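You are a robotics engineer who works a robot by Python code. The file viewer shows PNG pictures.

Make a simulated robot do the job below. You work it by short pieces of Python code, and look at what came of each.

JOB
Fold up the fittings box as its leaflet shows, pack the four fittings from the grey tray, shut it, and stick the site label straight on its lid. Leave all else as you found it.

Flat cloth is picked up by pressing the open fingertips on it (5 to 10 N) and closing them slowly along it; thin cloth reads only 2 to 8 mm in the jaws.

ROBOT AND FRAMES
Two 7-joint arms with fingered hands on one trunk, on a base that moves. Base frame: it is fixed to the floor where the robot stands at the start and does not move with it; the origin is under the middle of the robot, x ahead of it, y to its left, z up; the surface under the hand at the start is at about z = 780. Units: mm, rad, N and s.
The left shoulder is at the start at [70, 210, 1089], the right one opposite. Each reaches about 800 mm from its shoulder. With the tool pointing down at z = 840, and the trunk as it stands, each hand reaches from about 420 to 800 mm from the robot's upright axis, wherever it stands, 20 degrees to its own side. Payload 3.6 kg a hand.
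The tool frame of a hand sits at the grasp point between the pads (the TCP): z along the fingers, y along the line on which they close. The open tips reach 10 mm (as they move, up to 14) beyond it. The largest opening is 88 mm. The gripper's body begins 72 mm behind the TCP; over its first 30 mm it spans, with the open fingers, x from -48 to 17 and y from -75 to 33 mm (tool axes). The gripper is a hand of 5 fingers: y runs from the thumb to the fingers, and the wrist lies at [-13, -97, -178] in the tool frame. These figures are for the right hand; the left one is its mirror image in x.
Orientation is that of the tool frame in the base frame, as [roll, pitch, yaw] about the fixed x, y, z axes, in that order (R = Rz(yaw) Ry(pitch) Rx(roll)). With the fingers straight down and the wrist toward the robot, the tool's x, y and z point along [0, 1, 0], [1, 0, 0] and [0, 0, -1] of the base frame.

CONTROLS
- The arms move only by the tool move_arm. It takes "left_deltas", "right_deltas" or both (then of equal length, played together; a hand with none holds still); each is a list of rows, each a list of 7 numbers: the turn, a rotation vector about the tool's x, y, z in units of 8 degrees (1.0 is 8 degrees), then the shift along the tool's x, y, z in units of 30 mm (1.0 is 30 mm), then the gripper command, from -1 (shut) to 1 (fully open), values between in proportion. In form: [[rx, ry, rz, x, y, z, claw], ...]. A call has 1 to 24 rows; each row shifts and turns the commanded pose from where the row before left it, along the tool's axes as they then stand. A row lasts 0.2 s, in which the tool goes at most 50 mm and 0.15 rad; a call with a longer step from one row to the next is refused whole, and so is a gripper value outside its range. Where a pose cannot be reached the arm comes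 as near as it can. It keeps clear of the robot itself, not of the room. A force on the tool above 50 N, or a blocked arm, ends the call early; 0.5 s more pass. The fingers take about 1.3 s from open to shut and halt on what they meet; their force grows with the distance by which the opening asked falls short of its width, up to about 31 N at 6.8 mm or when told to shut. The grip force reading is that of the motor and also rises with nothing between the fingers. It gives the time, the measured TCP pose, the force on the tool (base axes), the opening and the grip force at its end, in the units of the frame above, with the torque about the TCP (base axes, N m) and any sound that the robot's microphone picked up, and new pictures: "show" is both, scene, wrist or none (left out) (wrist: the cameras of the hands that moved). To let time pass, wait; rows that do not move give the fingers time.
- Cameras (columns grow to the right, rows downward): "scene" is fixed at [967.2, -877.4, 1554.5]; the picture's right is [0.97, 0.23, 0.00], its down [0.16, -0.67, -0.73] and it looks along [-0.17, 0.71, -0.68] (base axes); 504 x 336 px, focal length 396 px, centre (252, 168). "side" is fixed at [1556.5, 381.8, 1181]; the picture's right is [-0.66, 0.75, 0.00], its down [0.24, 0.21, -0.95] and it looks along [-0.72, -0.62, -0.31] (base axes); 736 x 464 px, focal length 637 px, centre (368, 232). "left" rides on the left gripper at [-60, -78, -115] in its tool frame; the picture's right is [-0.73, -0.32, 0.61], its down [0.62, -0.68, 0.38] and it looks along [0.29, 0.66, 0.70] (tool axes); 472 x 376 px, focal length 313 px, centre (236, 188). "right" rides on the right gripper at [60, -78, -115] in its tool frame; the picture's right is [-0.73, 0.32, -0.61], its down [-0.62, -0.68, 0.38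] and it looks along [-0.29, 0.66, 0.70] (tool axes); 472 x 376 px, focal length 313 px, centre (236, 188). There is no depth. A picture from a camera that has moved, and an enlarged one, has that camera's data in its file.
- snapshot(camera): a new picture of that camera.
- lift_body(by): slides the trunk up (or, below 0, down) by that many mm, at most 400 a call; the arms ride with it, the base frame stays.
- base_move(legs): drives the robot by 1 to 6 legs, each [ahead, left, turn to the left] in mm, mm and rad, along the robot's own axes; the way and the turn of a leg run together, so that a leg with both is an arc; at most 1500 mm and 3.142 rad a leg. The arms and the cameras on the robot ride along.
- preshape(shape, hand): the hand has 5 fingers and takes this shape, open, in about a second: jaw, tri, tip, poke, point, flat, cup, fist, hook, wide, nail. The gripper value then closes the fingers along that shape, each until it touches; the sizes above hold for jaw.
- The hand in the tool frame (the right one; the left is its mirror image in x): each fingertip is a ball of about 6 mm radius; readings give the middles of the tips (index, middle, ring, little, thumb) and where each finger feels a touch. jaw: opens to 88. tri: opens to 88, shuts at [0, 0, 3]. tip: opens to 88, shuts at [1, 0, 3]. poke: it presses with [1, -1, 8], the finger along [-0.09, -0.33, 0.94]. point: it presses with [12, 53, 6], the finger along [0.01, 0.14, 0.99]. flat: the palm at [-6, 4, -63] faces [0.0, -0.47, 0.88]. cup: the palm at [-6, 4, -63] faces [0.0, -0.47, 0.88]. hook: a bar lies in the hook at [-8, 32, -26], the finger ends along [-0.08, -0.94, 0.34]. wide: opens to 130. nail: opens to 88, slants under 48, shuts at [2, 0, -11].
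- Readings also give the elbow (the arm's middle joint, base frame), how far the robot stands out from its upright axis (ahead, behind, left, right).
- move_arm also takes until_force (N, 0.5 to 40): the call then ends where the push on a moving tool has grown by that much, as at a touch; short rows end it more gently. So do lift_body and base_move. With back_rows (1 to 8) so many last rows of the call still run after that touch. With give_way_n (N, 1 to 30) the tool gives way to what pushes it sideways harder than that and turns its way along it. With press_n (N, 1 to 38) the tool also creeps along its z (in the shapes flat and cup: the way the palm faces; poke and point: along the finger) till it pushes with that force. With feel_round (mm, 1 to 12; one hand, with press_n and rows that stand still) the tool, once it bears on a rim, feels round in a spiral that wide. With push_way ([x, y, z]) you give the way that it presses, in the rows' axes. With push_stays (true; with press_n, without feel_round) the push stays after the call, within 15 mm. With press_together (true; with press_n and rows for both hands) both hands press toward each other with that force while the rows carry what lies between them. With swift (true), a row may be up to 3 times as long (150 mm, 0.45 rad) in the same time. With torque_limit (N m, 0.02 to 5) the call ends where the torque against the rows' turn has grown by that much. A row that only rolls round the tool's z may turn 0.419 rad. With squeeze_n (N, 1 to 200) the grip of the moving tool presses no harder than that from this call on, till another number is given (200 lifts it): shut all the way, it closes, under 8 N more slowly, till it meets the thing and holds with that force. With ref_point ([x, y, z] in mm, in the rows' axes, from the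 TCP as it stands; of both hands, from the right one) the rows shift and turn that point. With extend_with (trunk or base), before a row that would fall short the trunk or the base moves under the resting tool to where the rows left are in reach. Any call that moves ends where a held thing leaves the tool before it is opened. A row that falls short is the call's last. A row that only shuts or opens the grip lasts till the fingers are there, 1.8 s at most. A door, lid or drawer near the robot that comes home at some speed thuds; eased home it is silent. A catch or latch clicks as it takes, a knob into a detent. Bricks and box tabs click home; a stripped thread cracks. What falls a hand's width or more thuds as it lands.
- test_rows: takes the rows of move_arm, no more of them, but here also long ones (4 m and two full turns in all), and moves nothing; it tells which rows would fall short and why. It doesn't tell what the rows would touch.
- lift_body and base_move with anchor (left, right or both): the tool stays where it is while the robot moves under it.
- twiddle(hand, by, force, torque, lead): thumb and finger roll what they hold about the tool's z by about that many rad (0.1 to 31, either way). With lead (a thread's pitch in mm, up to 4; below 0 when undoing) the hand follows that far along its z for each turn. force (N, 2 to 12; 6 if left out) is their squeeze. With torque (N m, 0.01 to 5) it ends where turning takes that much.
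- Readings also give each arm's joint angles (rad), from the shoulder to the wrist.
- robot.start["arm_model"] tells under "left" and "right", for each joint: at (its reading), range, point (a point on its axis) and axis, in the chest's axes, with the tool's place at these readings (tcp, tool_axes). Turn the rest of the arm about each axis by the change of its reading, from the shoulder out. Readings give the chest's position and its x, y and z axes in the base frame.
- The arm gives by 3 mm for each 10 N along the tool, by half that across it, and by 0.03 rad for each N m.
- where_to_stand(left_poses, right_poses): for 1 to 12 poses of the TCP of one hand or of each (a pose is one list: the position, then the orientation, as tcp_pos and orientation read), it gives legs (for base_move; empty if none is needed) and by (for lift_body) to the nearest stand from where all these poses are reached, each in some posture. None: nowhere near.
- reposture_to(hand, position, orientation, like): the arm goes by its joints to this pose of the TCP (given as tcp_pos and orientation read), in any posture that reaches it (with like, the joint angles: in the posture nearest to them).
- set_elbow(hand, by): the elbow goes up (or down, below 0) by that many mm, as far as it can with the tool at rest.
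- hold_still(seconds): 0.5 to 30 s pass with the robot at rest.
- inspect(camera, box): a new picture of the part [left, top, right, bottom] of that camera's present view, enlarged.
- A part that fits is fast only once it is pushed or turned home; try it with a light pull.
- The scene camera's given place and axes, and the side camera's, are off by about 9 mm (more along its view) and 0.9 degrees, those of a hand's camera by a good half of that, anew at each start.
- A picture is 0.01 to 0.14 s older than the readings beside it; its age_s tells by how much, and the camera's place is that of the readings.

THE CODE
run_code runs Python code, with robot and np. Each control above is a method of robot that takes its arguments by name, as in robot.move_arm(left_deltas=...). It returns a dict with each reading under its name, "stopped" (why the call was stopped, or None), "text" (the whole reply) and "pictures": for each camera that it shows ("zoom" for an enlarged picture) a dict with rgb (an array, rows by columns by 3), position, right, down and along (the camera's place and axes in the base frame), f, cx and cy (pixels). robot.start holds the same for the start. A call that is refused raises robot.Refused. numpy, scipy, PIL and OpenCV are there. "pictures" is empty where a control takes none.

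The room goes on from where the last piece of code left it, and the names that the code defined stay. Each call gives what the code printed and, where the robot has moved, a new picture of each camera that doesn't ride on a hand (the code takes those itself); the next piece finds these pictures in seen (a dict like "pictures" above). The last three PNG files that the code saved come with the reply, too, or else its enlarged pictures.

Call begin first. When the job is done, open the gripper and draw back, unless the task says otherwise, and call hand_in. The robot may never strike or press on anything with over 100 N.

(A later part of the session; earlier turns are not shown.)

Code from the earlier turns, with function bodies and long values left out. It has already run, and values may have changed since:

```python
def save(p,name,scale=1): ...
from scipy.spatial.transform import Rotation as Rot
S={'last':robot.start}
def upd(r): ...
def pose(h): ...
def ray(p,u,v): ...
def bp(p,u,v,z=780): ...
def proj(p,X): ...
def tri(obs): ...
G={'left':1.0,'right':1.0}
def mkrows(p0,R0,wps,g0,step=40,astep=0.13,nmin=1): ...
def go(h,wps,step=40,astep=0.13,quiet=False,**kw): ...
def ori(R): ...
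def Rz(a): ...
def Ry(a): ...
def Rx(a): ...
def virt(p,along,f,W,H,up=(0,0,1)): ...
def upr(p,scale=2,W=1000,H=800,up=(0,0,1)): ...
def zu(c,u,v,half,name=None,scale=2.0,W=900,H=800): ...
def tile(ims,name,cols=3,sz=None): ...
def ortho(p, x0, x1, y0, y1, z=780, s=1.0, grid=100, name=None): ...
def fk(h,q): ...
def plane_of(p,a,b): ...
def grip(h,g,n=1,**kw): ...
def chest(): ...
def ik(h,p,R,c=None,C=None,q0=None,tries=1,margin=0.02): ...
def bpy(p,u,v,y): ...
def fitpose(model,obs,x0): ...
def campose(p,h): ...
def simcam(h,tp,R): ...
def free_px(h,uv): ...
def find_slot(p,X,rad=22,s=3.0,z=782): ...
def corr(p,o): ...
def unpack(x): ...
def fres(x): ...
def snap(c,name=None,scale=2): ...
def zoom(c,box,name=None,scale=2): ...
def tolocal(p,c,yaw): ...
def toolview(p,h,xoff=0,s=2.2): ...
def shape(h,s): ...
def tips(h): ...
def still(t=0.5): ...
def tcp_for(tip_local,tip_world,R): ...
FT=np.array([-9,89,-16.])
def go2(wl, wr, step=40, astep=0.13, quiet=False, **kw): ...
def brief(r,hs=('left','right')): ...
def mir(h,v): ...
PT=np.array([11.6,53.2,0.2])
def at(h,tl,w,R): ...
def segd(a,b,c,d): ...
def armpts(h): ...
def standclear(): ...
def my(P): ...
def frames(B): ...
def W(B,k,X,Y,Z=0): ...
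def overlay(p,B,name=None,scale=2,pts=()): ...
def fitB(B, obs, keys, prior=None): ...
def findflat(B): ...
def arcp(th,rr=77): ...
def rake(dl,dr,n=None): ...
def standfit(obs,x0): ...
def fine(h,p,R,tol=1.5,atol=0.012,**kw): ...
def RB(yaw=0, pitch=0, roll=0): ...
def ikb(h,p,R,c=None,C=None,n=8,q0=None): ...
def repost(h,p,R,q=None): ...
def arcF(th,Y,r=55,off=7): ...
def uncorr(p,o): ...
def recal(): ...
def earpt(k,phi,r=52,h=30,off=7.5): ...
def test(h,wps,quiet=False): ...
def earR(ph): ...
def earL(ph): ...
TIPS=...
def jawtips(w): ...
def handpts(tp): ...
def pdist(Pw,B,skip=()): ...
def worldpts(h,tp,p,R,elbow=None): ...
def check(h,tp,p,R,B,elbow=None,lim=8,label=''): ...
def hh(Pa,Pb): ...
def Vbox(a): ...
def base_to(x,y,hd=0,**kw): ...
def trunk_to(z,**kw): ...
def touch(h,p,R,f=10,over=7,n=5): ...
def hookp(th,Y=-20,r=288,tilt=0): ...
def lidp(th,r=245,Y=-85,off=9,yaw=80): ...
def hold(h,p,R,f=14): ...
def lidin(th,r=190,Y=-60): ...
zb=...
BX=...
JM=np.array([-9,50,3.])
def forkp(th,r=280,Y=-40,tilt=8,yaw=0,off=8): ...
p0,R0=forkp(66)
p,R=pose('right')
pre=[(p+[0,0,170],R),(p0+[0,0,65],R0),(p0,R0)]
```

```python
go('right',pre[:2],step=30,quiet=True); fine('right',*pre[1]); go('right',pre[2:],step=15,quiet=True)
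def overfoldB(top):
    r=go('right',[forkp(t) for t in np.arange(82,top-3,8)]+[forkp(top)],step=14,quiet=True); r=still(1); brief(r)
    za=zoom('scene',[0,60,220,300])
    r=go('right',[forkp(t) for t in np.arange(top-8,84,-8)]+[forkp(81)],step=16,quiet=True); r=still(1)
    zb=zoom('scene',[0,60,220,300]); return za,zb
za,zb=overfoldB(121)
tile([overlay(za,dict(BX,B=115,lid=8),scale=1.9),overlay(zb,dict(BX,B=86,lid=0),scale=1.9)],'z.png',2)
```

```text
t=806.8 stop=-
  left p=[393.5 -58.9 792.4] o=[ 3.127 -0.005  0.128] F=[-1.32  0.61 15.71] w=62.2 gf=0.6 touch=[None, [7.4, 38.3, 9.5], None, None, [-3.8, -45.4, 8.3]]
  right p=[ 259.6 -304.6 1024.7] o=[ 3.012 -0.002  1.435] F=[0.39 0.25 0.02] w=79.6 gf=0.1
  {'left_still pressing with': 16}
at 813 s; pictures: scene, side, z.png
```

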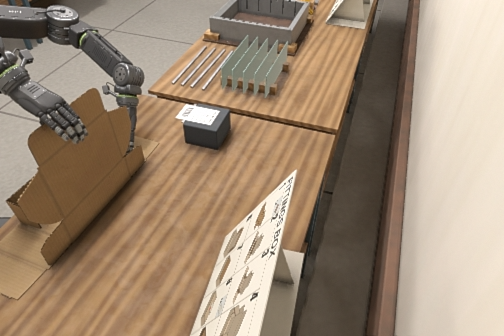

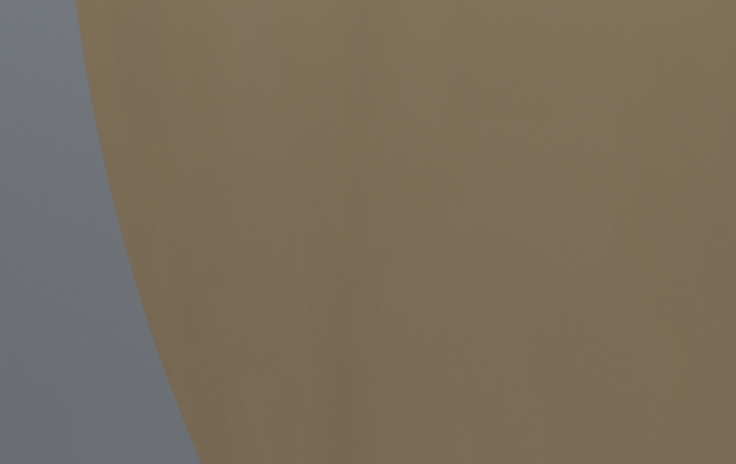

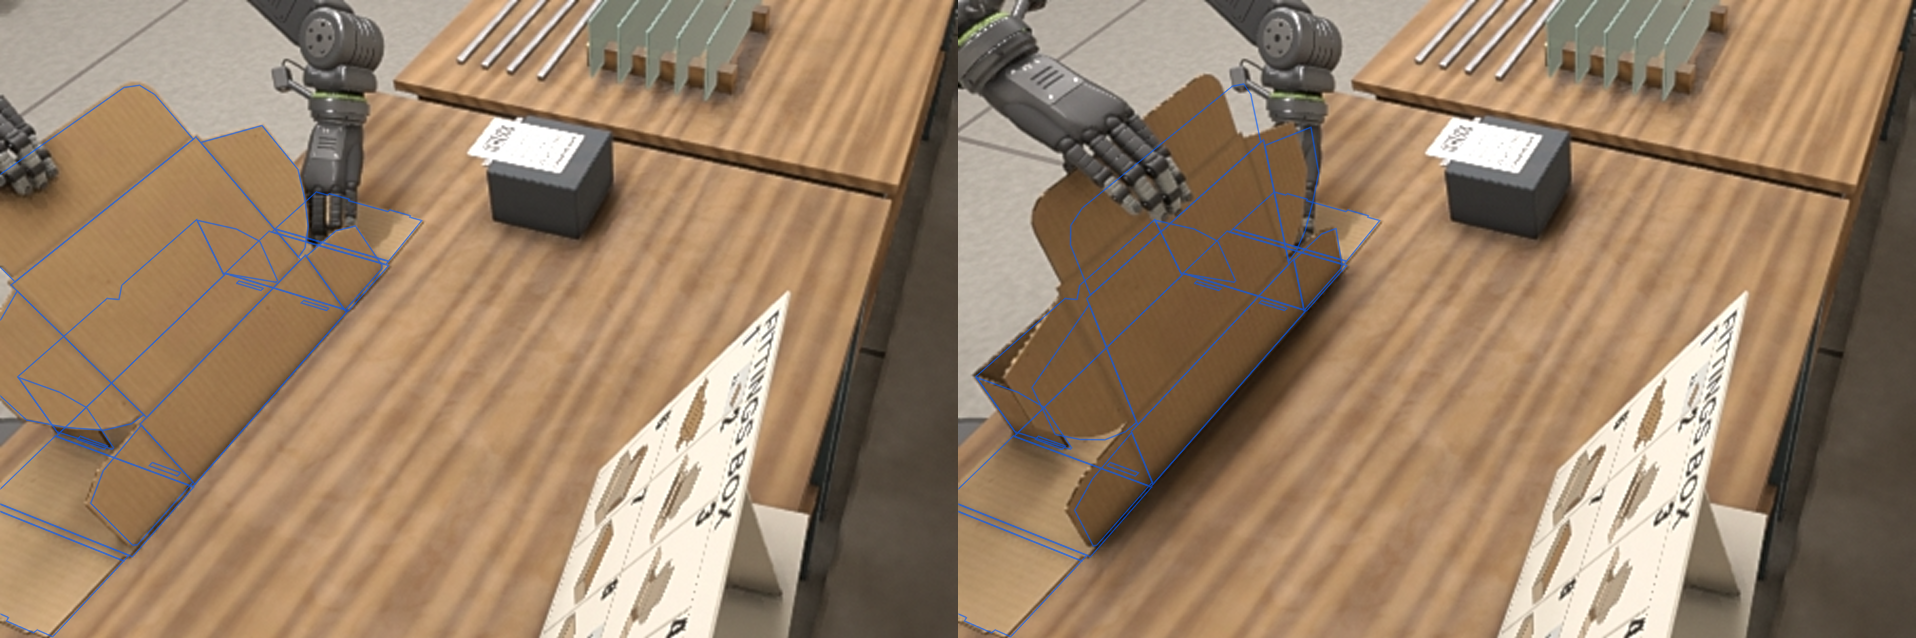

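```python
import inspect as _i
BX['B']=91
ps=snap('scene'); pl=snap('left'); pr=snap('right')
a=overlay(ps,BX,'a.png',3); b=overlay(pl,BX,'b.png',2); c=overlay(pr,BX,'c.png',2)
print(type(a))
import dis
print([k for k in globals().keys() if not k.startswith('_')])
```

```text
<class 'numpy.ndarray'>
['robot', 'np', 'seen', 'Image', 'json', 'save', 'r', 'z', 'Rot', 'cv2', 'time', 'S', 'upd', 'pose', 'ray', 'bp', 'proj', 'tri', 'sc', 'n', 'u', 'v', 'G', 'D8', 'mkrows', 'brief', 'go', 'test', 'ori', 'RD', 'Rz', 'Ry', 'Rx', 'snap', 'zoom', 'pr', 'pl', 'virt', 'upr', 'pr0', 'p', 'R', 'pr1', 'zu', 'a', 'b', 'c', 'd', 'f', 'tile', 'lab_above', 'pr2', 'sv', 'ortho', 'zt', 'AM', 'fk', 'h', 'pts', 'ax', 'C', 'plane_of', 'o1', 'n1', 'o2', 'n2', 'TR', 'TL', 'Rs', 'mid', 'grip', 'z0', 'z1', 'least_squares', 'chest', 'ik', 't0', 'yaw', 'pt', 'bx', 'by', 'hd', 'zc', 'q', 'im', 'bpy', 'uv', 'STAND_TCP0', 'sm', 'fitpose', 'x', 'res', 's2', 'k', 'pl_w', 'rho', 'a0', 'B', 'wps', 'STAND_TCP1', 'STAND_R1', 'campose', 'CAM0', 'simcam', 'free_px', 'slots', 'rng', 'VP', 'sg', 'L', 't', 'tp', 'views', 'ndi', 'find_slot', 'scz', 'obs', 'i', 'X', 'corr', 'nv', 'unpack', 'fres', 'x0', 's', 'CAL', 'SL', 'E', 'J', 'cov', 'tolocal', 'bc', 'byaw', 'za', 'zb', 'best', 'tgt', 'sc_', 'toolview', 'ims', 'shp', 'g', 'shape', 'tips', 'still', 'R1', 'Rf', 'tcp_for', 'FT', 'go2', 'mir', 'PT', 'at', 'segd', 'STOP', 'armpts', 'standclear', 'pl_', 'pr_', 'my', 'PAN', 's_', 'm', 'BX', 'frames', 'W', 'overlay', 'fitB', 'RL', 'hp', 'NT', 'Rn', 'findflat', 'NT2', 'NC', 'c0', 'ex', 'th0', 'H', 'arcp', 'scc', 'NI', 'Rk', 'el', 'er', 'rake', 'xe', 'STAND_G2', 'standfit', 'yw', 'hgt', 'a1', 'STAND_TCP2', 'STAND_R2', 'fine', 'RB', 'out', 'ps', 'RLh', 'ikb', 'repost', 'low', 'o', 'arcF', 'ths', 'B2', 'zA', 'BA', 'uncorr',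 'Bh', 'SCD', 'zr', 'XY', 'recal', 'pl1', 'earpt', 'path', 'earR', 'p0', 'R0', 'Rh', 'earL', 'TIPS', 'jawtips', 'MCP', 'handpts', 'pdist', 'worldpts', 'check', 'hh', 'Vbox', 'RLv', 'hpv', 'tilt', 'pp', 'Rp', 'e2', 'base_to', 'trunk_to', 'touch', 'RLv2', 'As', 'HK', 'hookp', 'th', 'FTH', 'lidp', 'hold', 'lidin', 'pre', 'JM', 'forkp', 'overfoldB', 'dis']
at 815 s; pictures: a.png, b.png, c.png
```

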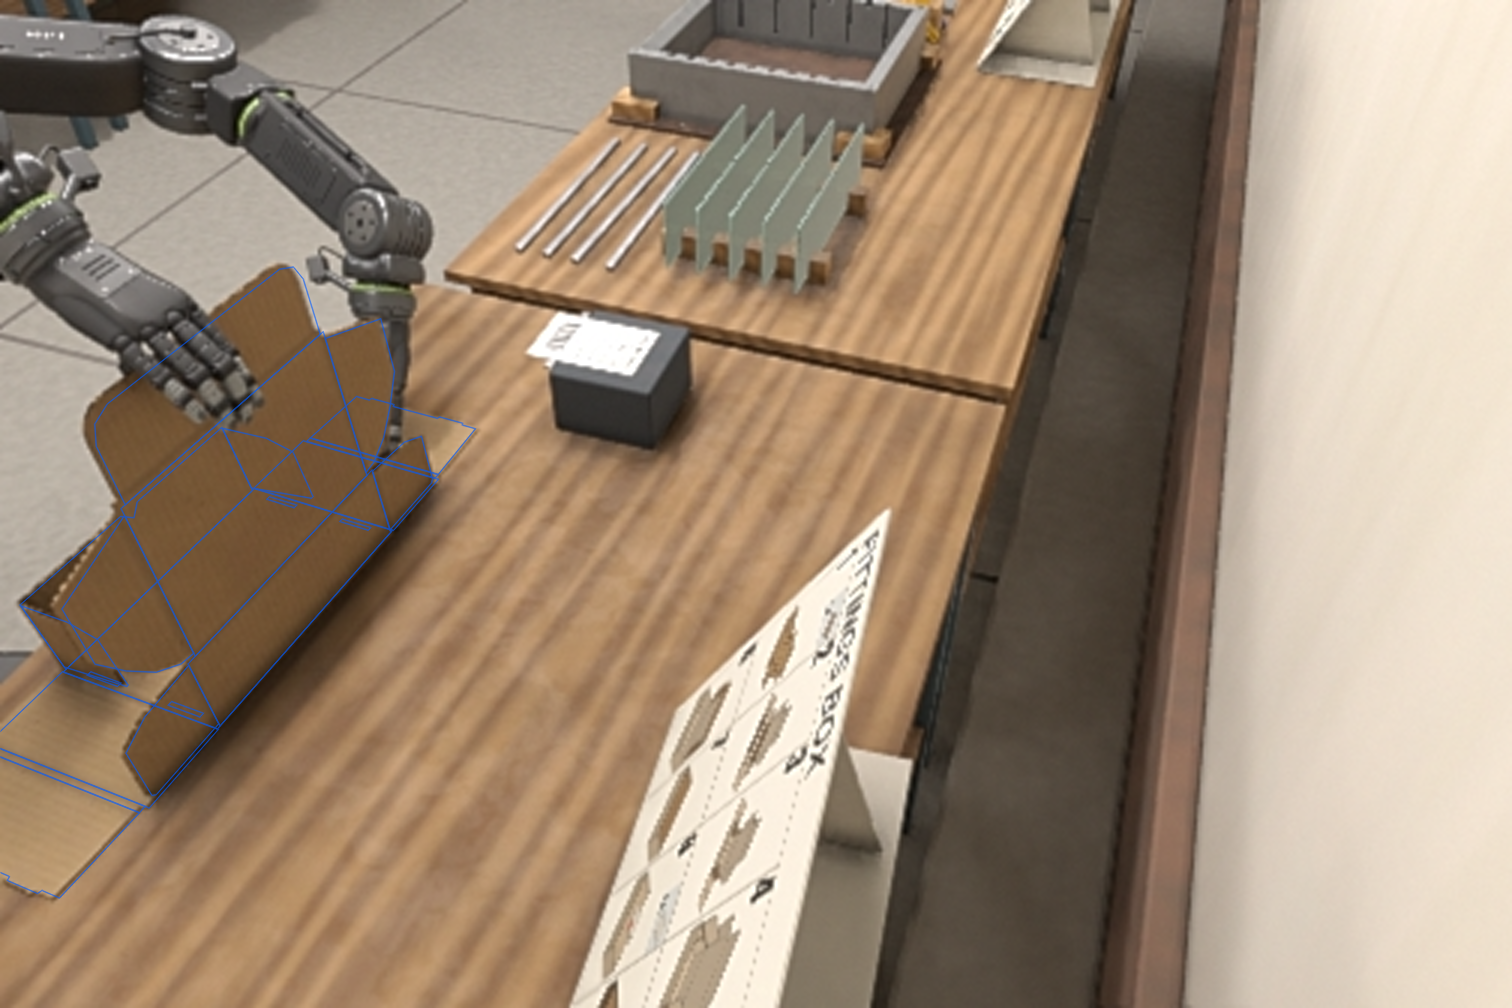

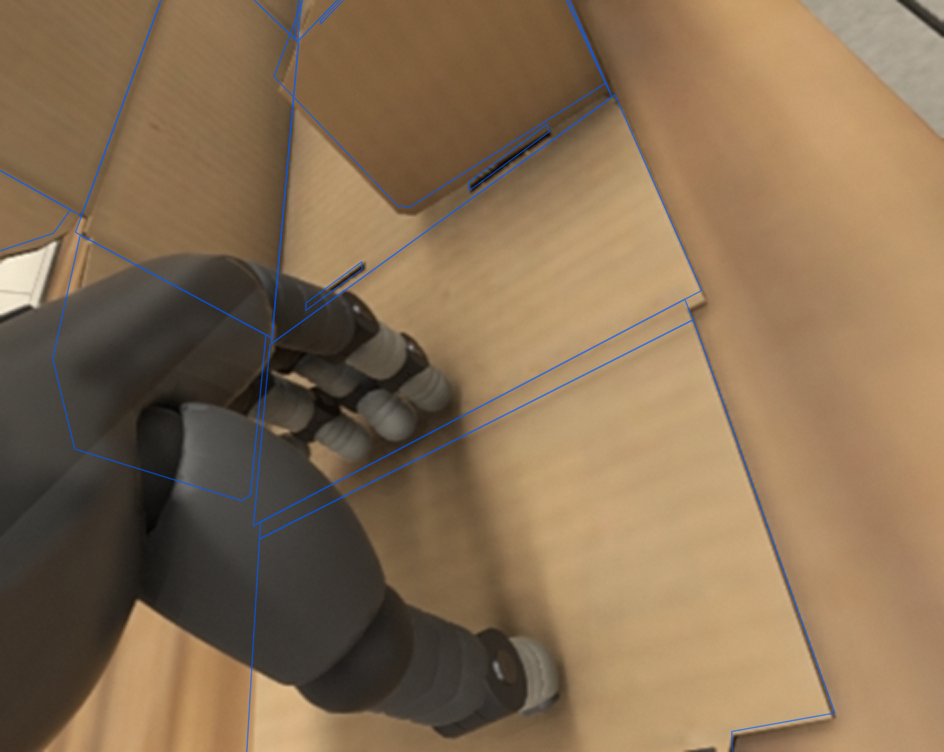

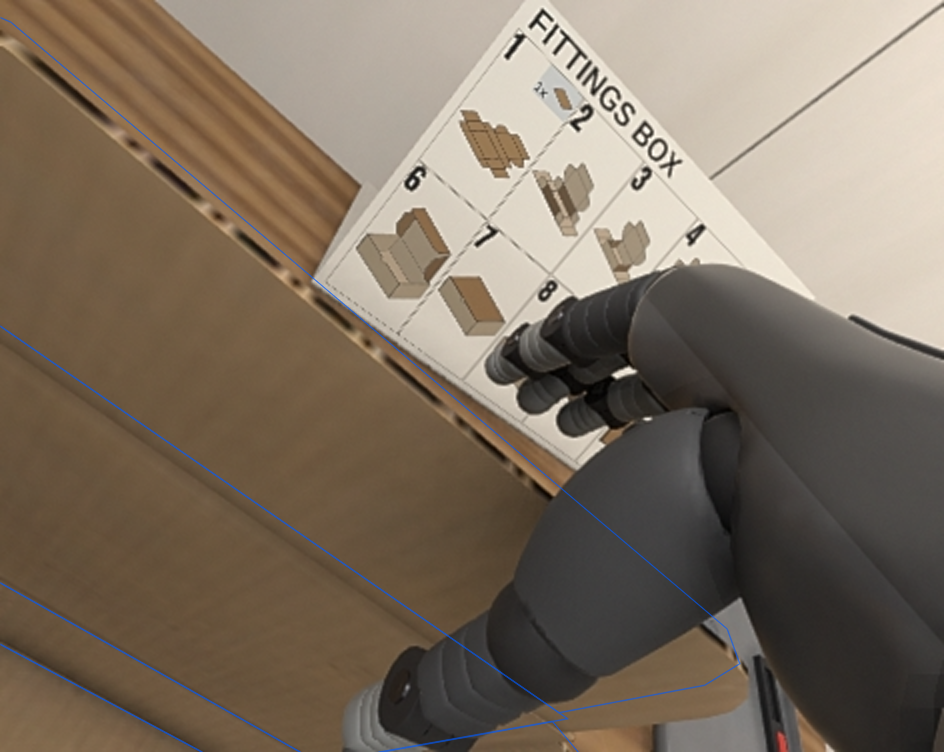

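```python
for th in (81,75,70,66):
    p,R=forkp(th); print(th,p.round(1), (p+R@np.array([-0.5,-50,0.2])).round(1), tolocal(p+R@np.array([-0.5,-50,0.2]),np.array([BX['x'],BX['y'],BX['z']]),BX['yaw']) if False else '')
def loc(P,B=None):
    B=B or BX
    return Rz(B['yaw']).T@(np.array(P,float)-np.array([B['x'],B['y'],B['z']]))
def wor(P,B=None):
    B=B or BX
    return Rz(B['yaw'])@np.array(P,float)+np.array([B['x'],B['y'],B['z']])
print(type(Rz(10)))
for th in (81,75,70,66,63):
    p,R=forkp(th); t=loc(p+R@np.array([-0.5,-50,0.2])); print(th,t.round(1), 90-np.degrees(np.arctan2(t[0]+8-79,t[2])))
print(G)
```

```text
81 [ 446.7 -329.7 1052.8] [ 397.7 -323.4 1045.7] 
75 [ 475.  -333.6 1045.9] [ 425.9 -327.3 1038.7] 
70 [ 497.8 -336.8 1037.9] [ 448.8 -330.5 1030.7] 
66 [ 515.6 -339.3 1030.1] [ 466.5 -333.  1022.9] 
<class 'numpy.ndarray'>
81 [ 31.3 -31.5 264.2] 98.54982001823957
75 [ 59.8 -31.5 257.2] 92.49738379393804
70 [ 82.9 -31.5 249.2] 87.27404652354767
66 [100.8 -31.5 241.4] 82.96758382088416
63 [113.8 -31.5 234.7] 79.65848266826629
{'left': 0.5, 'right': 1.0}
at 815 s; pictures: none, as the robot has not moved
```

```python
r=go('right',[forkp(76),forkp(72),forkp(69),forkp(66)],step=10)
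still(0.5); print(S['last']['right_mean force'], S['last'].get('right_touch'))
r=go('right',[forkp(72),forkp(78)],step=12)
ps=snap('scene')
BX['B']=88
z=zoom('scene',[0,70,180,290])
overlay(z,BX,'a.png',2)
```

```text
t=819.6 stop=-
  right p=[ 515.3 -338.6 1031. ] o=[3.003 0.003 1.435] F=[-0.9 -0.4 -0.8] w=79.5 gf=0.0
  {'left_still pressing with': 16}
[0.18, -0.16, 0.06] None
t=822.3 stop=-
  right p=[ 460.7 -330.3 1049.7] o=[ 2.998 -0.006  1.427] F=[ 0.5 -0.5 -0.3] w=79.5 gf=0.1
  {'left_still pressing with': 16}
at 823 s; pictures: scene, side, a.png
```

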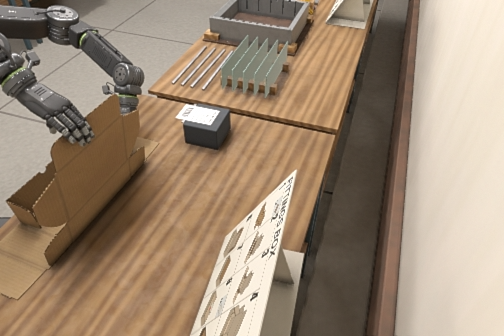

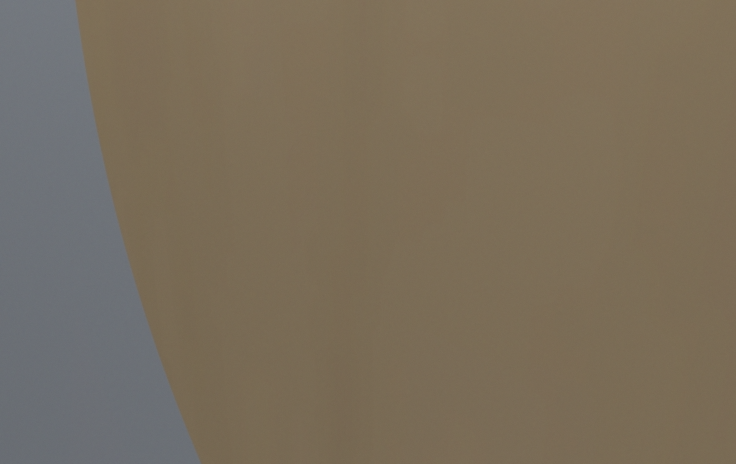

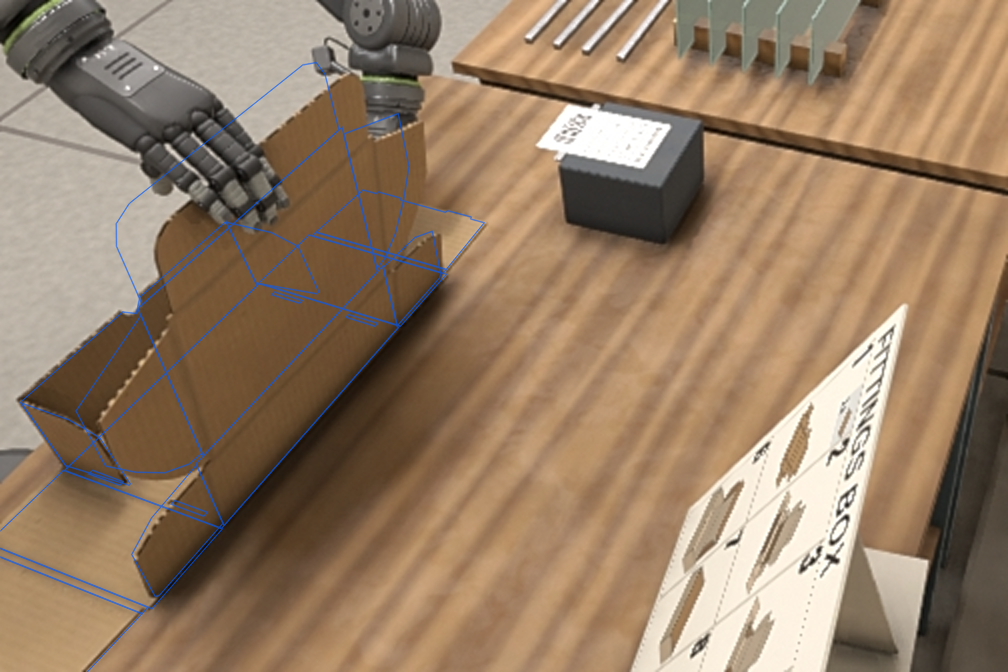

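```python
def showB(angles,name='a.png',box=[0,70,180,290]):
    z=zoom('scene',box)
    ims=[]
    for a in angles:
        B=dict(BX); B['B']=a
        ims.append(overlay(z,B,None,2))
    return z,ims
z,ims=showB([83])
r=go('right',[forkp(t) for t in (84,90,96,102,108,112,115,117)],step=15)
print(S['last']['right_force'])
r=go('right',[forkp(t) for t in (110,102,94,86,79)],step=18)
z2,ims2=showB([88])
tile([ims[0][:, :600],ims2[0][:, :600]],'a.png',2)
```

```text
t=829.0 stop=-
  right p=[ 275.3 -307.1 1030.3] o=[ 3.005 -0.001  1.437] F=[0.7 0.1 0.7] w=79.5 gf=0.0
  {'left_still pressing with': 16}
[0.7, 0.1, 0.7]
t=832.4 stop=-
  right p=[ 457.2 -333.3 1050.9] o=[3.001 0.003 1.426] F=[-0.2  0.3 -0.3] w=79.5 gf=0.1
  {'left_still pressing with': 16}
at 833 s; pictures: scene, side, a.png
```

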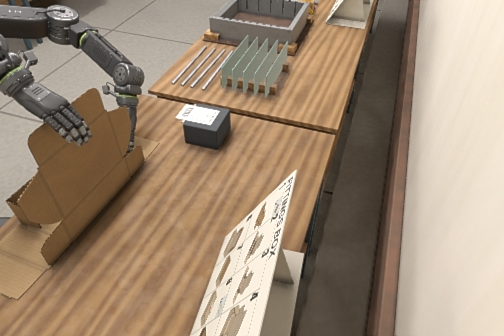

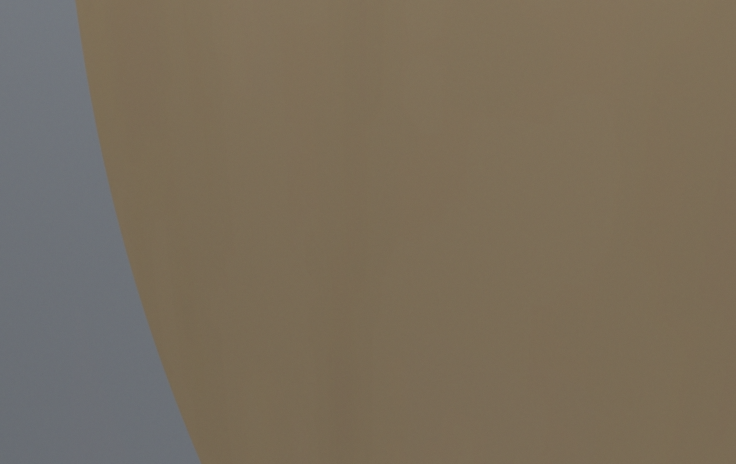

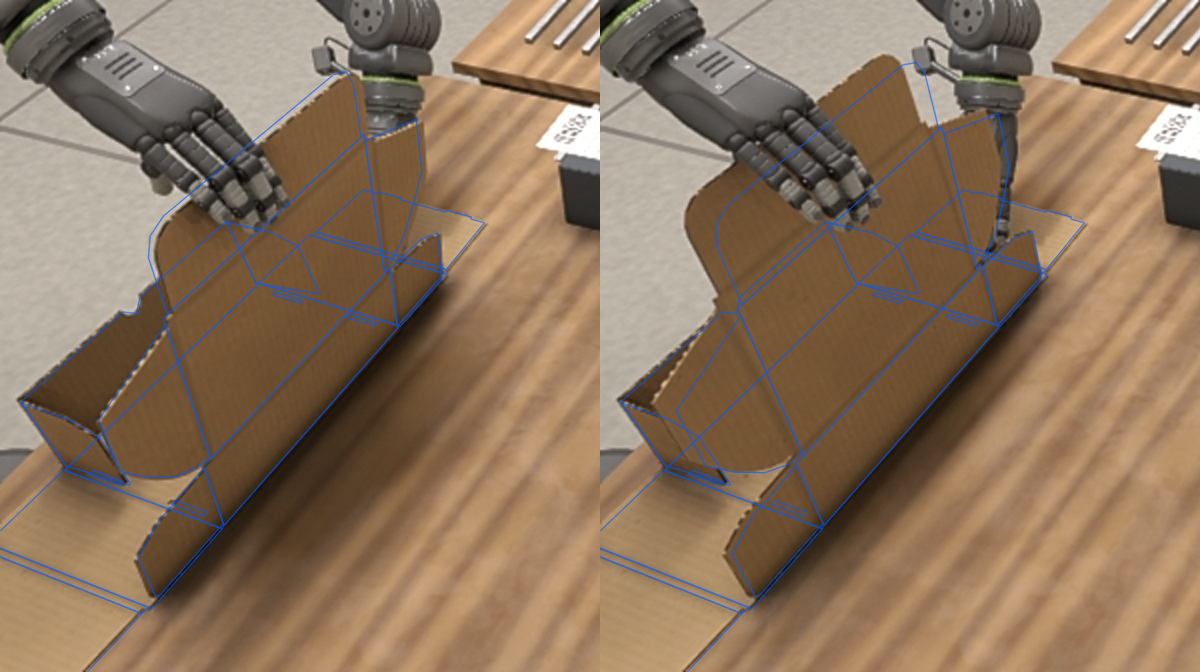

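```python
r=go('right',[forkp(t) for t in (76,74,73,72.3)],step=5)
still(0.5)
r=go('right',[forkp(t) for t in (75,79)],step=10)
z2,ims2=showB([89])
tile([ims2[0]],'a.png',1)
```

```text
t=836.7 stop=-
  right p=[ 487.5 -333.9 1040.9] o=[3.    0.003 1.438] F=[-1.1  0.   1.6] w=79.5 gf=0.1
  {'left_still pressing with': 16}
t=839.0 stop=-
  right p=[ 456.3 -331.6 1051.7] o=[ 3.001 -0.006  1.428] F=[-1.1  0.5 -0.8] w=79.5 gf=0.0
  {'left_still pressing with': 16}
at 840 s; pictures: scene, side, a.png
```

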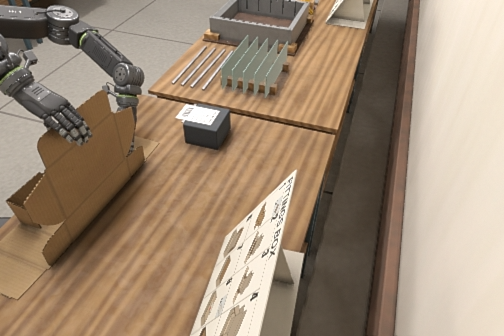

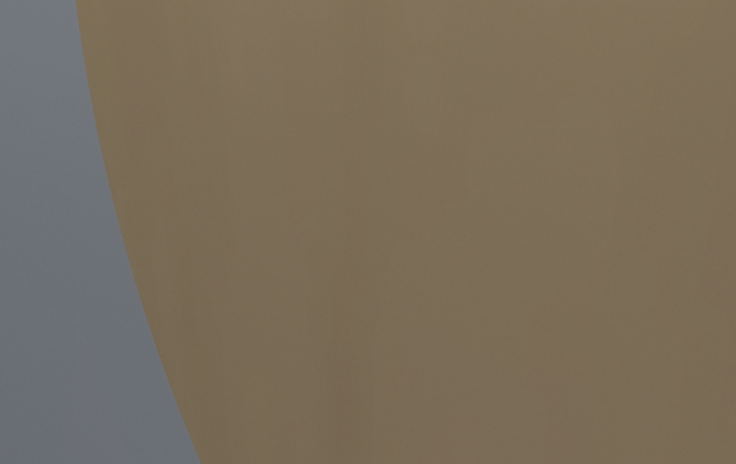

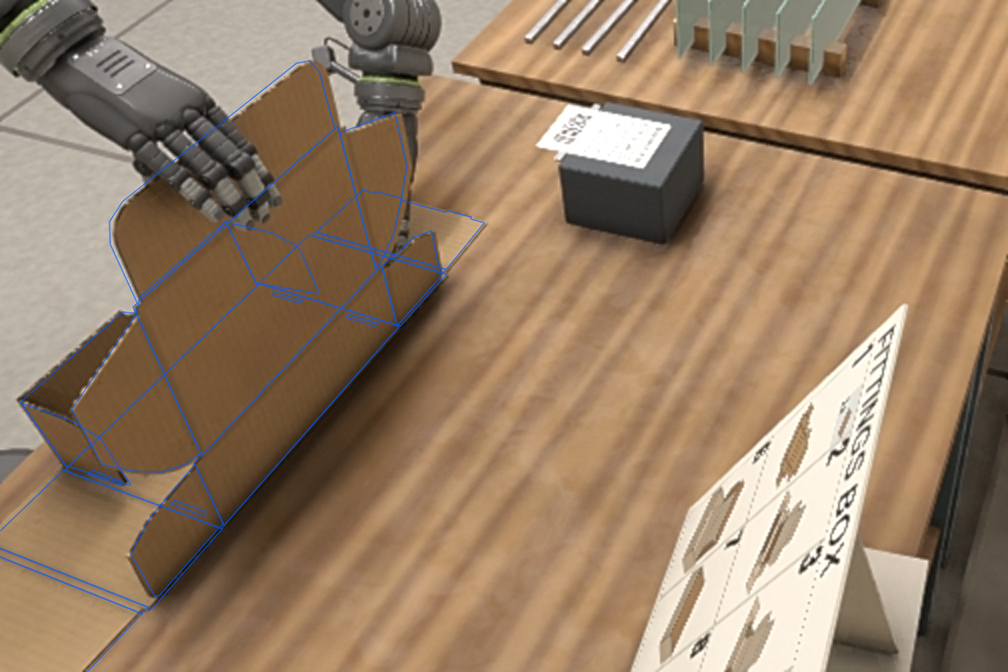

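```python
BX['B']=88.7
p,R=pose('right')
r=go('right',[(p+np.array([0,0,85]),R)])
print(np.round(Rz(BX['yaw']).T@RB(0,20,0),2)); print(np.round(Rz(BX['yaw']).T@RB(90,20,0),2)); print(np.round(Rz(BX['yaw']).T@RB(0,0,20),2))
print(TIPS)
def bear(h,ph,r=52,hh_=30,tilt=22,y0=90,y1=55,off=7.5):
    s=1 if h=='left' else -1
    f=np.radians(ph)
    d=np.array([-np.sin(f),s*np.cos(f),0]); n=np.array([np.cos(f),s*np.sin(f),0])
    tip=wor(np.array([79+0.7,s*120,hh_])+r*d+off*n)
    yaw=np.interp(ph,[40,120],[y0,y1])
    R=RB(-s*yaw,tilt,0)
    tl=PT*np.array([-s,1,1])
    return tip-R@tl,R
for ph in (-20,0,30,60,90,120):
    p,R=bear('right',ph)
    B=dict(BX); B['eBR']=max(ph,0)
    q=ikb('right',p,R)
    print(ph,p.round(0),q)
    check('right',TIPS['point'],p,R,B,label=str(ph))
```

```text
t=842.8 stop=-
  right p=[ 455.3 -332.6 1139.2] o=[ 3.003 -0.006  1.428] F=[ 0.1  0.5 -0.6] w=79.5 gf=0.0
  {'left_still pressing with': 16}
[[ 0.    0.94  0.34]
 [ 1.   -0.   -0.  ]
 [ 0.    0.34 -0.94]]
[[-1.    0.    0.  ]
 [ 0.    0.94  0.34]
 [ 0.    0.34 -0.94]]
[[-0.    1.   -0.  ]
 [ 0.94  0.    0.34]
 [ 0.34  0.   -0.94]]
{'jaw': [[5, 50, 2], [-9, 50, 3], [-23, 50, 0], [-36, 48, -16], [0, -50, 1]], 'jawshut': [[5, 6, 3], [-9, 6, 3], [-23, 6, 0], [-36, 20, -10], [0, -7, 3]], 'point': [[11.6, 53.2, 0.2], [-7.8, -6.2, -47.9], [-20.4, -8.2, -52.8], [-31, -8.8, -55.9], [14.5, 25.8, -23.5]], 'poke': [[2.3, -0.6, 1.6], [-8.2, -2.7, -39.7], [-21.9, -5.5, -46], [-30.5, -6.8, -51.2], [4.8, -2.2, -33.8]], 'flat': [[9.2, 81.7, -20.6], [-9, 88.9, -16.2], [-27, 82.3, -19.4], [-46.1, 64.6, -30.1], [33.9, 48.3, -40.4]], 'hook': [[7, 27.2, -13.4], [-9, 31.3, -7.9], [-23.2, 25.6, -12.7], [-38.5, 17.2, -25.2], [41.8, 41, -35.8]], 'wide': [[5, 71, -12], [-9, 72, -11], [-23, 70, -13], [-38, 60, -26],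 [0, -71, -12]], 'nail': [[-0.3, 28.9, -11.3], [-6.9, -3.2, -40.5], [-21.6, -5.6, -46.8], [-31.7, -7.3, -52.4], [0.9, -31.6, -11.4]]}
-20 [ 456. -518.  792.] [(0.0, 0.0, array([ 1.239,  0.489, -1.8  ,  0.322, -0.241,  1.409,  1.204]), array([ 185.475, -596.303, 1025.561])), (0.2, 0.0, array([ 1.218,  0.492, -1.673,  0.322,  2.781, -1.414, -1.919]), array([ 184.519, -596.739, 1023.521])), (0.2, 0.0, array([ 1.218,  0.492, -1.673,  0.322,  2.781, -1.414, -1.919]), array([ 184.519, -596.738, 1023.521])), (0.2, 0.0, array([ 1.218,  0.492, -1.673,  0.322,  2.781, -1.414, -1.919]), array([ 184.519, -596.738, 1023.521])), (0.2, 0.0, array([ 1.218,  0.492, -1.673,  0.322,  2.781, -1.414, -1.919]), array([ 184.519, -596.739, 1023.521])), (0.0, 0.0, array([ 1.221,  0.491, -1.694,  0.321, -0.341,  1.414,  1.219]), array([ 184.739, -596.524, 1023.85 ])), (0.1, 0.0, array([ 1.314,  0.448, -2.341,  0.315, -2.862, -1.414, -2.022]), array([ 189.949, -591.439, 1032.3  ])), (0.0, 0.0, array([ 1.221,  0.491, -1.694,  0.321, -0.341,  1.414,  1.219]), array([ 184.739, -596.524, 1023.85 ]))]
-20 right 
0 [ 438. -521.  792.] [(0.0, 0.17, array([ 1.29 ,  0.657, -1.875,  0.655, -0.203,  1.248,  1.215]), array([ 166.358, -642.772, 1043.959])), (0.0, 0.14, array([ 1.183,  0.669, -1.553,  0.655, -0.485,  1.278,  1.302]), array([ 158.855, -644.884, 1027.217])), (0.0, 0.07, array([ 1.059,  0.647, -1.17 ,  0.651,  2.329, -1.343, -1.753]), array([ 152.303, -640.943, 1006.664])), (0.0, 0.07, array([ 1.055,  0.645, -1.154,  0.651,  2.316, -1.347, -1.75 ]), array([ 152.076, -640.645, 1005.805])), (0.0, 0.07, array([ 1.055,  0.645, -1.154,  0.651,  2.316, -1.347, -1.75 ]), array([ 152.077, -640.645, 1005.806])), (0.0, 0.07, array([ 1.055,  0.645, -1.154,  0.651,  2.316, -1.347, -1.75 ]), array([ 152.076, -640.644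, 1005.803])), (0.0, 0.07, array([ 1.055,  0.645, -1.154,  0.651,  2.316, -1.347, -1.75 ]), array([ 152.076, -640.644, 1005.802])), (113.3, 0.0, array([ 1.752, -0.018,  2.566,  1.517, -1.275, -1.414,  3.002]), array([ 224.813, -487.478, 1155.738]))]
0 right eBR{10: -2, 0: 1, 4: 6}
30 [ 412. -514.  792.] [(0.0, 0.31, array([ 1.324,  0.793, -1.902,  0.938, -0.22 ,  1.101,  1.232]), array([ 144.799, -676.568, 1057.892])), (0.0, 0.18, array([ 0.969,  0.777, -1.129,  0.936,  2.31 , -1.235, -1.662]), array([ 121.771, -673.975, 1000.409])), (0.0, 0.17, array([ 0.96 ,  0.774, -1.109,  0.936,  2.294, -1.241, -1.657]), array([ 121.33 , -673.45 ,  998.866])), (0.0, 0.17, array([ 0.96 ,  0.774, -1.109,  0.936,  2.294, -1.241, -1.657]), array([ 121.332, -673.452,  998.871])), (0.0, 0.17, array([ 0.96 ,  0.774, -1.109,  0.936,  2.294, -1.241, -1.657]), array([ 121.33 , -673.45 ,  998.865])), (0.0, 0.17, array([ 0.96 ,  0.774, -1.109,  0.936,  2.294, -1.241, -1.657]), array([ 121.33 , -673.45 ,  998.866])), (0.0, 0.17, array([ 0.96 ,  0.774, -1.109,  0.936,  2.294, -1.241, -1.657]), array([ 121.331, -673.451,  998.87 ])), (33.1, 0.0, array([1.682, 0.031, 2.566, 1.148, 1.607, 1.414, 0.576]), array([ 225.48 , -502.349, 1134.005]))]
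30 right eBR{0: 1, 10: 2}
60 [ 385. -495.  792.] [(0.0, 0.61, array([ 1.173,  0.983, -1.64 ,  1.318, -0.466,  0.8  ,  1.463]), array([  97.686, -716.867, 1047.398])), (0.0, 0.6, array([ 1.139,  0.984, -1.586,  1.318, -0.508,  0.809,  1.487]), array([  95.474, -716.997, 1042.803])), (0.0, 0.55, array([ 0.973,  0.973, -1.322,  1.318, -0.702,  0.865,  1.596]), array([  85.392, -715.405, 1020.011])), (0.0, 0.51, array([ 0.882,  0.956, -1.174,  1.318, -0.808,  0.904,  1.649]), array([  80.134, -712.788, 1006.64 ])), (0.0, 0.49, array([ 0.85 ,  0.948, -1.121,  1.318, -0.845,  0.92 ,  1.668]), array([  78.312, -711.502, 1001.692])), (0.0, 0.39, array([ 0.69 ,  0.881, -0.835,  1.316,  2.093, -1.021, -1.387]), array([  69.427, -700.659,  973.48 ])), (0.0, 0.36, array([ 0.655,  0.86 , -0.767,  1.318, -1.099,  1.049,  1.773]), array([  67.345, -697.059,  966.306])), (21.7, 0.0, array([ 1.739, -0.035,  2.566,  1.387,  1.74 ,  1.414,  0.5  ]), array([ 225.319, -482.086, 1151.695]))]
60 right eBR{0: 1, 10: 4}
90 [ 366. -467.  792.] [(0.0, 0.88, array([ 0.766,  1.056, -1.146,  1.636, -1.027,  0.533,  2.002]), array([  48.822, -731.821, 1007.264])), (0.0, 0.88, array([ 0.861,  1.074, -1.278,  1.636, -0.93 ,  0.49 ,  1.944]), array([  54.554, -734.123, 1019.454])), (0.0, 0.81, array([ 0.705,  1.041, -1.059,  1.635,  2.054, -0.564, -1.106]), array([  45.12 , -729.64 ,  998.787])), (0.0, 0.69, array([ 0.481,  0.94 , -0.715,  1.635,  1.825, -0.72 , -1.006]), array([  29.858, -714.362,  960.439])), (0.0, 0.64, array([ 0.427,  0.898, -0.619,  1.635,  1.762, -0.774, -0.988]), array([  25.691, -707.347,  948.148])), (0.0, 0.64, array([ 0.427,  0.898, -0.619,  1.635,  1.762, -0.774, -0.988]), array([  25.694, -707.352,  948.156])), (0.0, 0.51, array([ 1.431,  1.047, -2.053,  1.636, -0.083,  0.342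,  1.308]), array([  91.7  , -730.272, 1086.469])), (0.0, 0.16, array([ 1.661,  0.95 , -2.403,  1.635, -2.643, -0.378, -2.296]), array([ 114.945, -715.573, 1120.424]))]
90 right eBR{0: 0, 10: 4}
120 [ 363. -436.  792.] [(0.0, 0.68, array([ 1.109,  1.086, -1.66 ,  1.832,  1.116, -0.128,  0.102]), array([  69.344, -735.563, 1046.848])), (0.0, 0.68, array([ 0.603,  1.024, -1.008,  1.832,  1.294, -0.381, -0.278]), array([  34.705, -727.111,  984.463])), (0.0, 0.68, array([ 0.463,  0.965, -0.812,  1.832,  1.282, -0.478, -0.346]), array([  23.281, -718.004,  961.392])), (0.0, 0.68, array([ 0.27 ,  0.804, -0.497,  1.832,  1.23 , -0.679, -0.465]), array([   3.551, -689.404,  916.454])), (0.0, 0.68, array([ 0.62 ,  1.03 , -1.032,  1.832,  1.294, -0.371, -0.27 ]), array([  36.014, -727.911,  987.009])), (0.0, 0.67, array([ 0.23 ,  0.747, -0.417,  1.832,  1.208, -0.742, -0.501]), array([  -1.416, -677.772,  903.387])), (0.0, 0.42, array([ 0.179,  0.642, -0.293,  1.833, -1.975,  0.85 ,  2.58 ]), array([  -8.478, -655.102,  882.587])), (117.0, 0.0, array([ 2.967,  2.089,  2.566,  2.117,  2.353,  0.209, -1.71 ]), array([ -84.966, -737.027,  956.806]))]
120 right eBR{0: 0, 10: 5}
at 843 s; pictures: scene, side
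```

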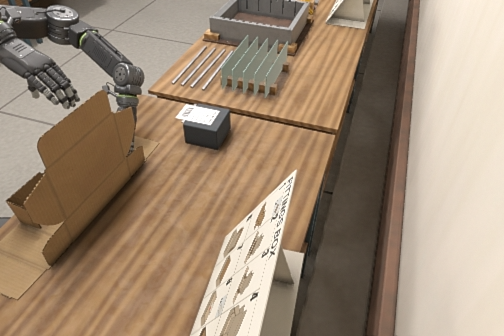

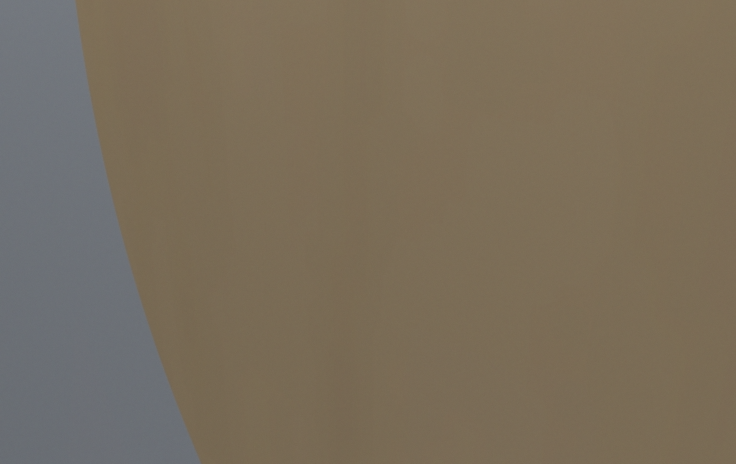

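```python
p,R=pose('right')
r=go('right',[(p+np.array([-120,-60,0]),R)],quiet=True)
JG=[]
for g in (1,0.8,0.6,0.3,0,-0.3,-0.6,-0.8,-1):
    grip('right',g,1,squeeze_n=200); still(0.5)
    t=np.array(S['last']['right_fingertips']); JG.append((g,S['last']['right_grip_width'],t))
    print(g,S['last']['right_grip_width'],t.tolist())
grip('right',1,1)
```

```text
1 79.5 [[5.8, 48.8, 2.4], [-8.5, 49.3, 3.4], [-23.3, 49.5, 0.4], [-36.0, 45.7, -14.8], [-0.5, -49.9, 0.2]]
0.8 76.2 [[4.7, 46.3, 3.7], [-8.6, 45.5, 2.5], [-23.4, 46.4, 0.5], [-34.7, 43.4, -13.5], [-0.2, -46.1, 2.1]]
0.6 69.2 [[4.8, 41.0, 4.1], [-8.9, 40.1, 2.9], [-23.4, 42.2, -0.5], [-36.4, 41.9, -13.1], [-0.7, -42.0, 2.6]]
0.3 56.8 [[4.6, 35.4, 4.4], [-9.1, 34.4, 3.4], [-22.7, 35.9, 0.2], [-36.2, 36.8, -10.6], [-0.5, -35.4, 2.0]]
0 42.6 [[4.9, 28.0, 2.8], [-9.6, 28.7, 3.3], [-23.8, 28.4, -0.5], [-36.6, 29.8, -10.2], [-0.4, -28.1, 3.2]]
-0.3 28.8 [[5.2, 21.3, 3.6], [-9.3, 21.3, 3.9], [-23.3, 21.7, 0.3], [-35.6, 23.8, -10.5], [0.3, -22.3, 3.2]]
-0.6 15.9 [[5.0, 14.5, 3.5], [-9.4, 14.1, 3.5], [-22.7, 15.0, 0.3], [-35.9, 17.8, -9.7], [0.3, -15.1, 2.5]]
-0.8 9.1 [[5.7, 9.9, 2.7], [-9.2, 9.7, 2.9], [-23.0, 10.0, 0.3], [-36.2, 12.8, -10.5], [0.1, -10.9, 2.3]]
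-1 0.0 [[4.7, 1.4, 2.0], [-9.1, 3.0, 2.5], [-23.1, 3.4, 0.3], [-36.0, 3.4, -10.0], [-0.8, 4.0, -1.0]]
at 865 s; pictures: scene, side
```

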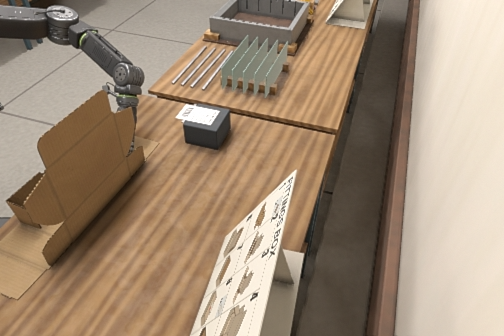

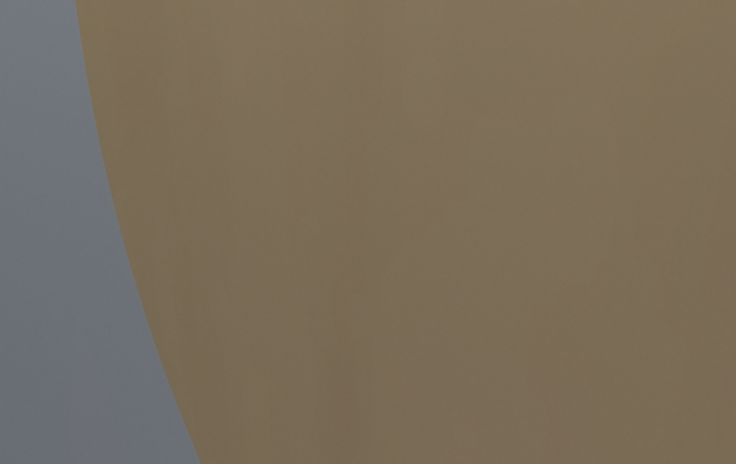

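```python
def sideF(th,ph,r=40,off=7):
    a=np.radians(th); S0=np.array([123+78*np.cos(a),78*np.sin(a)])
    b=np.radians(th+ph/2); Hf=S0+6*np.array([np.cos(b),np.sin(b)])
    c=np.radians(th+ph)
    return Hf+r*np.array([np.cos(c),np.sin(c)])+off*np.array([np.sin(c),-np.cos(c)])
def sidepush(h,th,ph,r=40,pitch=45,Xc=-8,B=None,off=7):
    s=1 if h=='left' else -1; B=B or BX
    F=sideF(th,ph,r,off); R=Rz(B['yaw']-BX['yaw'])@RB(-s*90,pitch,0)
    return wor([Xc,s*F[0],F[1]],B)-R@np.array([0,49.5,3]),R,1.0
def sidepinch(h,ph,r=40,t=38,Xc=-8,B=None,sq=0):
    s=1 if h=='left' else -1; B=B or BX
    F=sideF(90,ph,r); T=np.array([130,t]); d=F-T; L=np.linalg.norm(d)
    pitch=np.degrees(np.arctan2(d[1],-d[0])); M=(F+T)/2
    R=Rz(B['yaw']-BX['yaw'])@RB(-s*90,pitch,0)
    return wor([Xc,s*M[0],M[1]],B)-R@np.array([0,0,3]),R,float(np.clip(((L-sq)/2-28.2)/22,-1,1)),pitch
for ph in (60,75,90,110,130,150,165,180): print(ph,sideF(90,ph).round(0),np.round(sidepinch('left',ph)[2:],2))
Bt=dict(BX); Bt['x']=300
def bestik(h,p,R,c=None,C=None,n=6):
    L=ikb(h,p,R,c=c,C=C,n=n); return L[0]
for h in ('left','right'):
  for c in ([-150,-270,1122],[-150,-270,1050],[-100,-270,1122],[-150,-200 if h=='left' else -340,1122]):
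    out=[]
    for p,R in [sidepush(h,60,0,pitch=52,B=Bt)[:2],sidepush(h,90,0,B=Bt)[:2],sidepinch(h,90,B=Bt)[:2],sidepinch(h,135,B=Bt)[:2],sidepinch(h,180,B=Bt)[:2]]:
        e,m,q,el=bestik(h,p,R,np.array(c,float),np.eye(3)); out.append((e,m,int(el[2])))
    print(h,c,out)
```

```text
60 [ 89. 109.] [ 0.59 60.  ]
75 [ 83. 100.] [ 0.49 52.5 ]
90 [79. 89.] [ 0.37 45.  ]
110 [78. 74.] [ 0.16 35.  ]
130 [82. 60.] [-0.09 25.  ]
150 [91. 48.] [-0.37 15.  ]
165 [100.  42.] [-0.59  7.5 ]
180 [110.  38.] [-0.83  0.  ]
left [-150, -270, 1122] [(7.5, 0.0, 1035), (0.0, 0.22, 1035), (0.0, 0.37, 1008), (0.0, 0.53, 1039), (0.0, 0.52, 1078)]
left [-150, -270, 1050] [(0.0, 0.0, 977), (0.0, 0.25, 993), (0.0, 0.41, 968), (0.0, 0.38, 961), (0.0, 0.47, 1056)]
left [-100, -270, 1122] [(0.0, 0.04, 1024), (0.0, 0.32, 1035), (0.0, 0.47, 1004), (0.0, 0.58, 1026), (0.0, 0.55, 1071)]
left [-150, -200, 1122] [(0.0, 0.13, 1006), (0.0, 0.39, 1018), (0.0, 0.55, 1036), (0.0, 0.63, 1027), (0.0, 0.58, 1076)]
right [-150, -270, 1122] [(0.0, 0.25, 1032), (0.0, 0.54, 1056), (0.0, 0.69, 1051), (0.0, 0.61, 1003), (0.0, 0.54, 1093)]
right [-150, -270, 1050] [(0.0, 0.31, 996), (0.0, 0.56, 1018), (0.0, 0.59, 964), (0.0, 0.5, 1001), (0.0, 0.47, 1023)]
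right [-100, -270, 1122] [(0.0, 0.29, 1053), (0.0, 0.56, 1052), (0.0, 0.56, 1043), (0.0, 0.42, 1029), (0.0, 0.35, 1068)]
right [-150, -340, 1122] [(0.0, 0.47, 1028), (0.0, 0.64, 1058), (0.0, 0.68, 1021), (0.0, 0.58, 993), (0.0, 0.55, 1074)]
at 865 s; pictures: none, as the robot has not moved
```

```python
base_to(-80,-270,0,anchor='left')
print(S['last']['left_tcp_pos'],S['last']['left_force'],S['last'].get('left_still pressing with'),S['last']['robot x, y, heading'])
shape('right','point')
def bear(h,ph,r=52,hh_=30,tilt=22,y0=90,y1=55,off=7.5):
    s=1 if h=='left' else -1
    f=np.radians(ph)
    d=np.array([-np.sin(f),s*np.cos(f),0]); n=np.array([np.cos(f),s*np.sin(f),0])
    tip=wor(np.array([79+0.7,s*120,hh_])+r*d+off*n)
    yaw=np.interp(ph,[40,120],[y0,y1])
    roll=np.interp(ph,[0,50],[8,0])
    R=RB(-s*yaw,tilt,0); R=Rz(BX['yaw'])@Ry(roll)@Rz(-BX['yaw'])@R
    tl=PT*np.array([-s,1,1])
    return tip-R@tl,R
for ph in (-20,0,30):
    p,R=bear('right',ph); B=dict(BX); B['eBR']=max(ph,0)
    check('right',TIPS['point'],p,R,B,label=str(ph)); print(np.round(R[:,2],2))
p0,R0=bear('right',-20)
pc,Rc=pose('right')
wps=[(np.array([360,-600,1080.]),Rz(45)@Rc),(p0+np.array([0,-90,150]),R0),(p0+np.array([0,-60,20]),R0),(p0,R0)]
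test('right',wps)
```

```text
base None [-79.8, -268.9, 0.006]
[392.3, -60.6, 791.5] [0.5, -0.8, 14.6] 16 [-79.8, -268.9, 0.006]
-20 right 
[-0.08  0.39 -0.92]
0 right eBR{0: 1, 10: 1, 4: 6}
[-0.08  0.39 -0.92]
30 right eBR{0: 1, 10: 3}
[ 0.    0.38 -0.93]
right hand would fall short: row 2 (row 2: joint 5, 6 at its end (1 is at the shoulder); short by 4.0 mm and 0.017 rad; another posture of the arm reaches the last pose; with extend_with the robot looks for a place from which the rows are in reach)
at 872 s; pictures: scene, side
```

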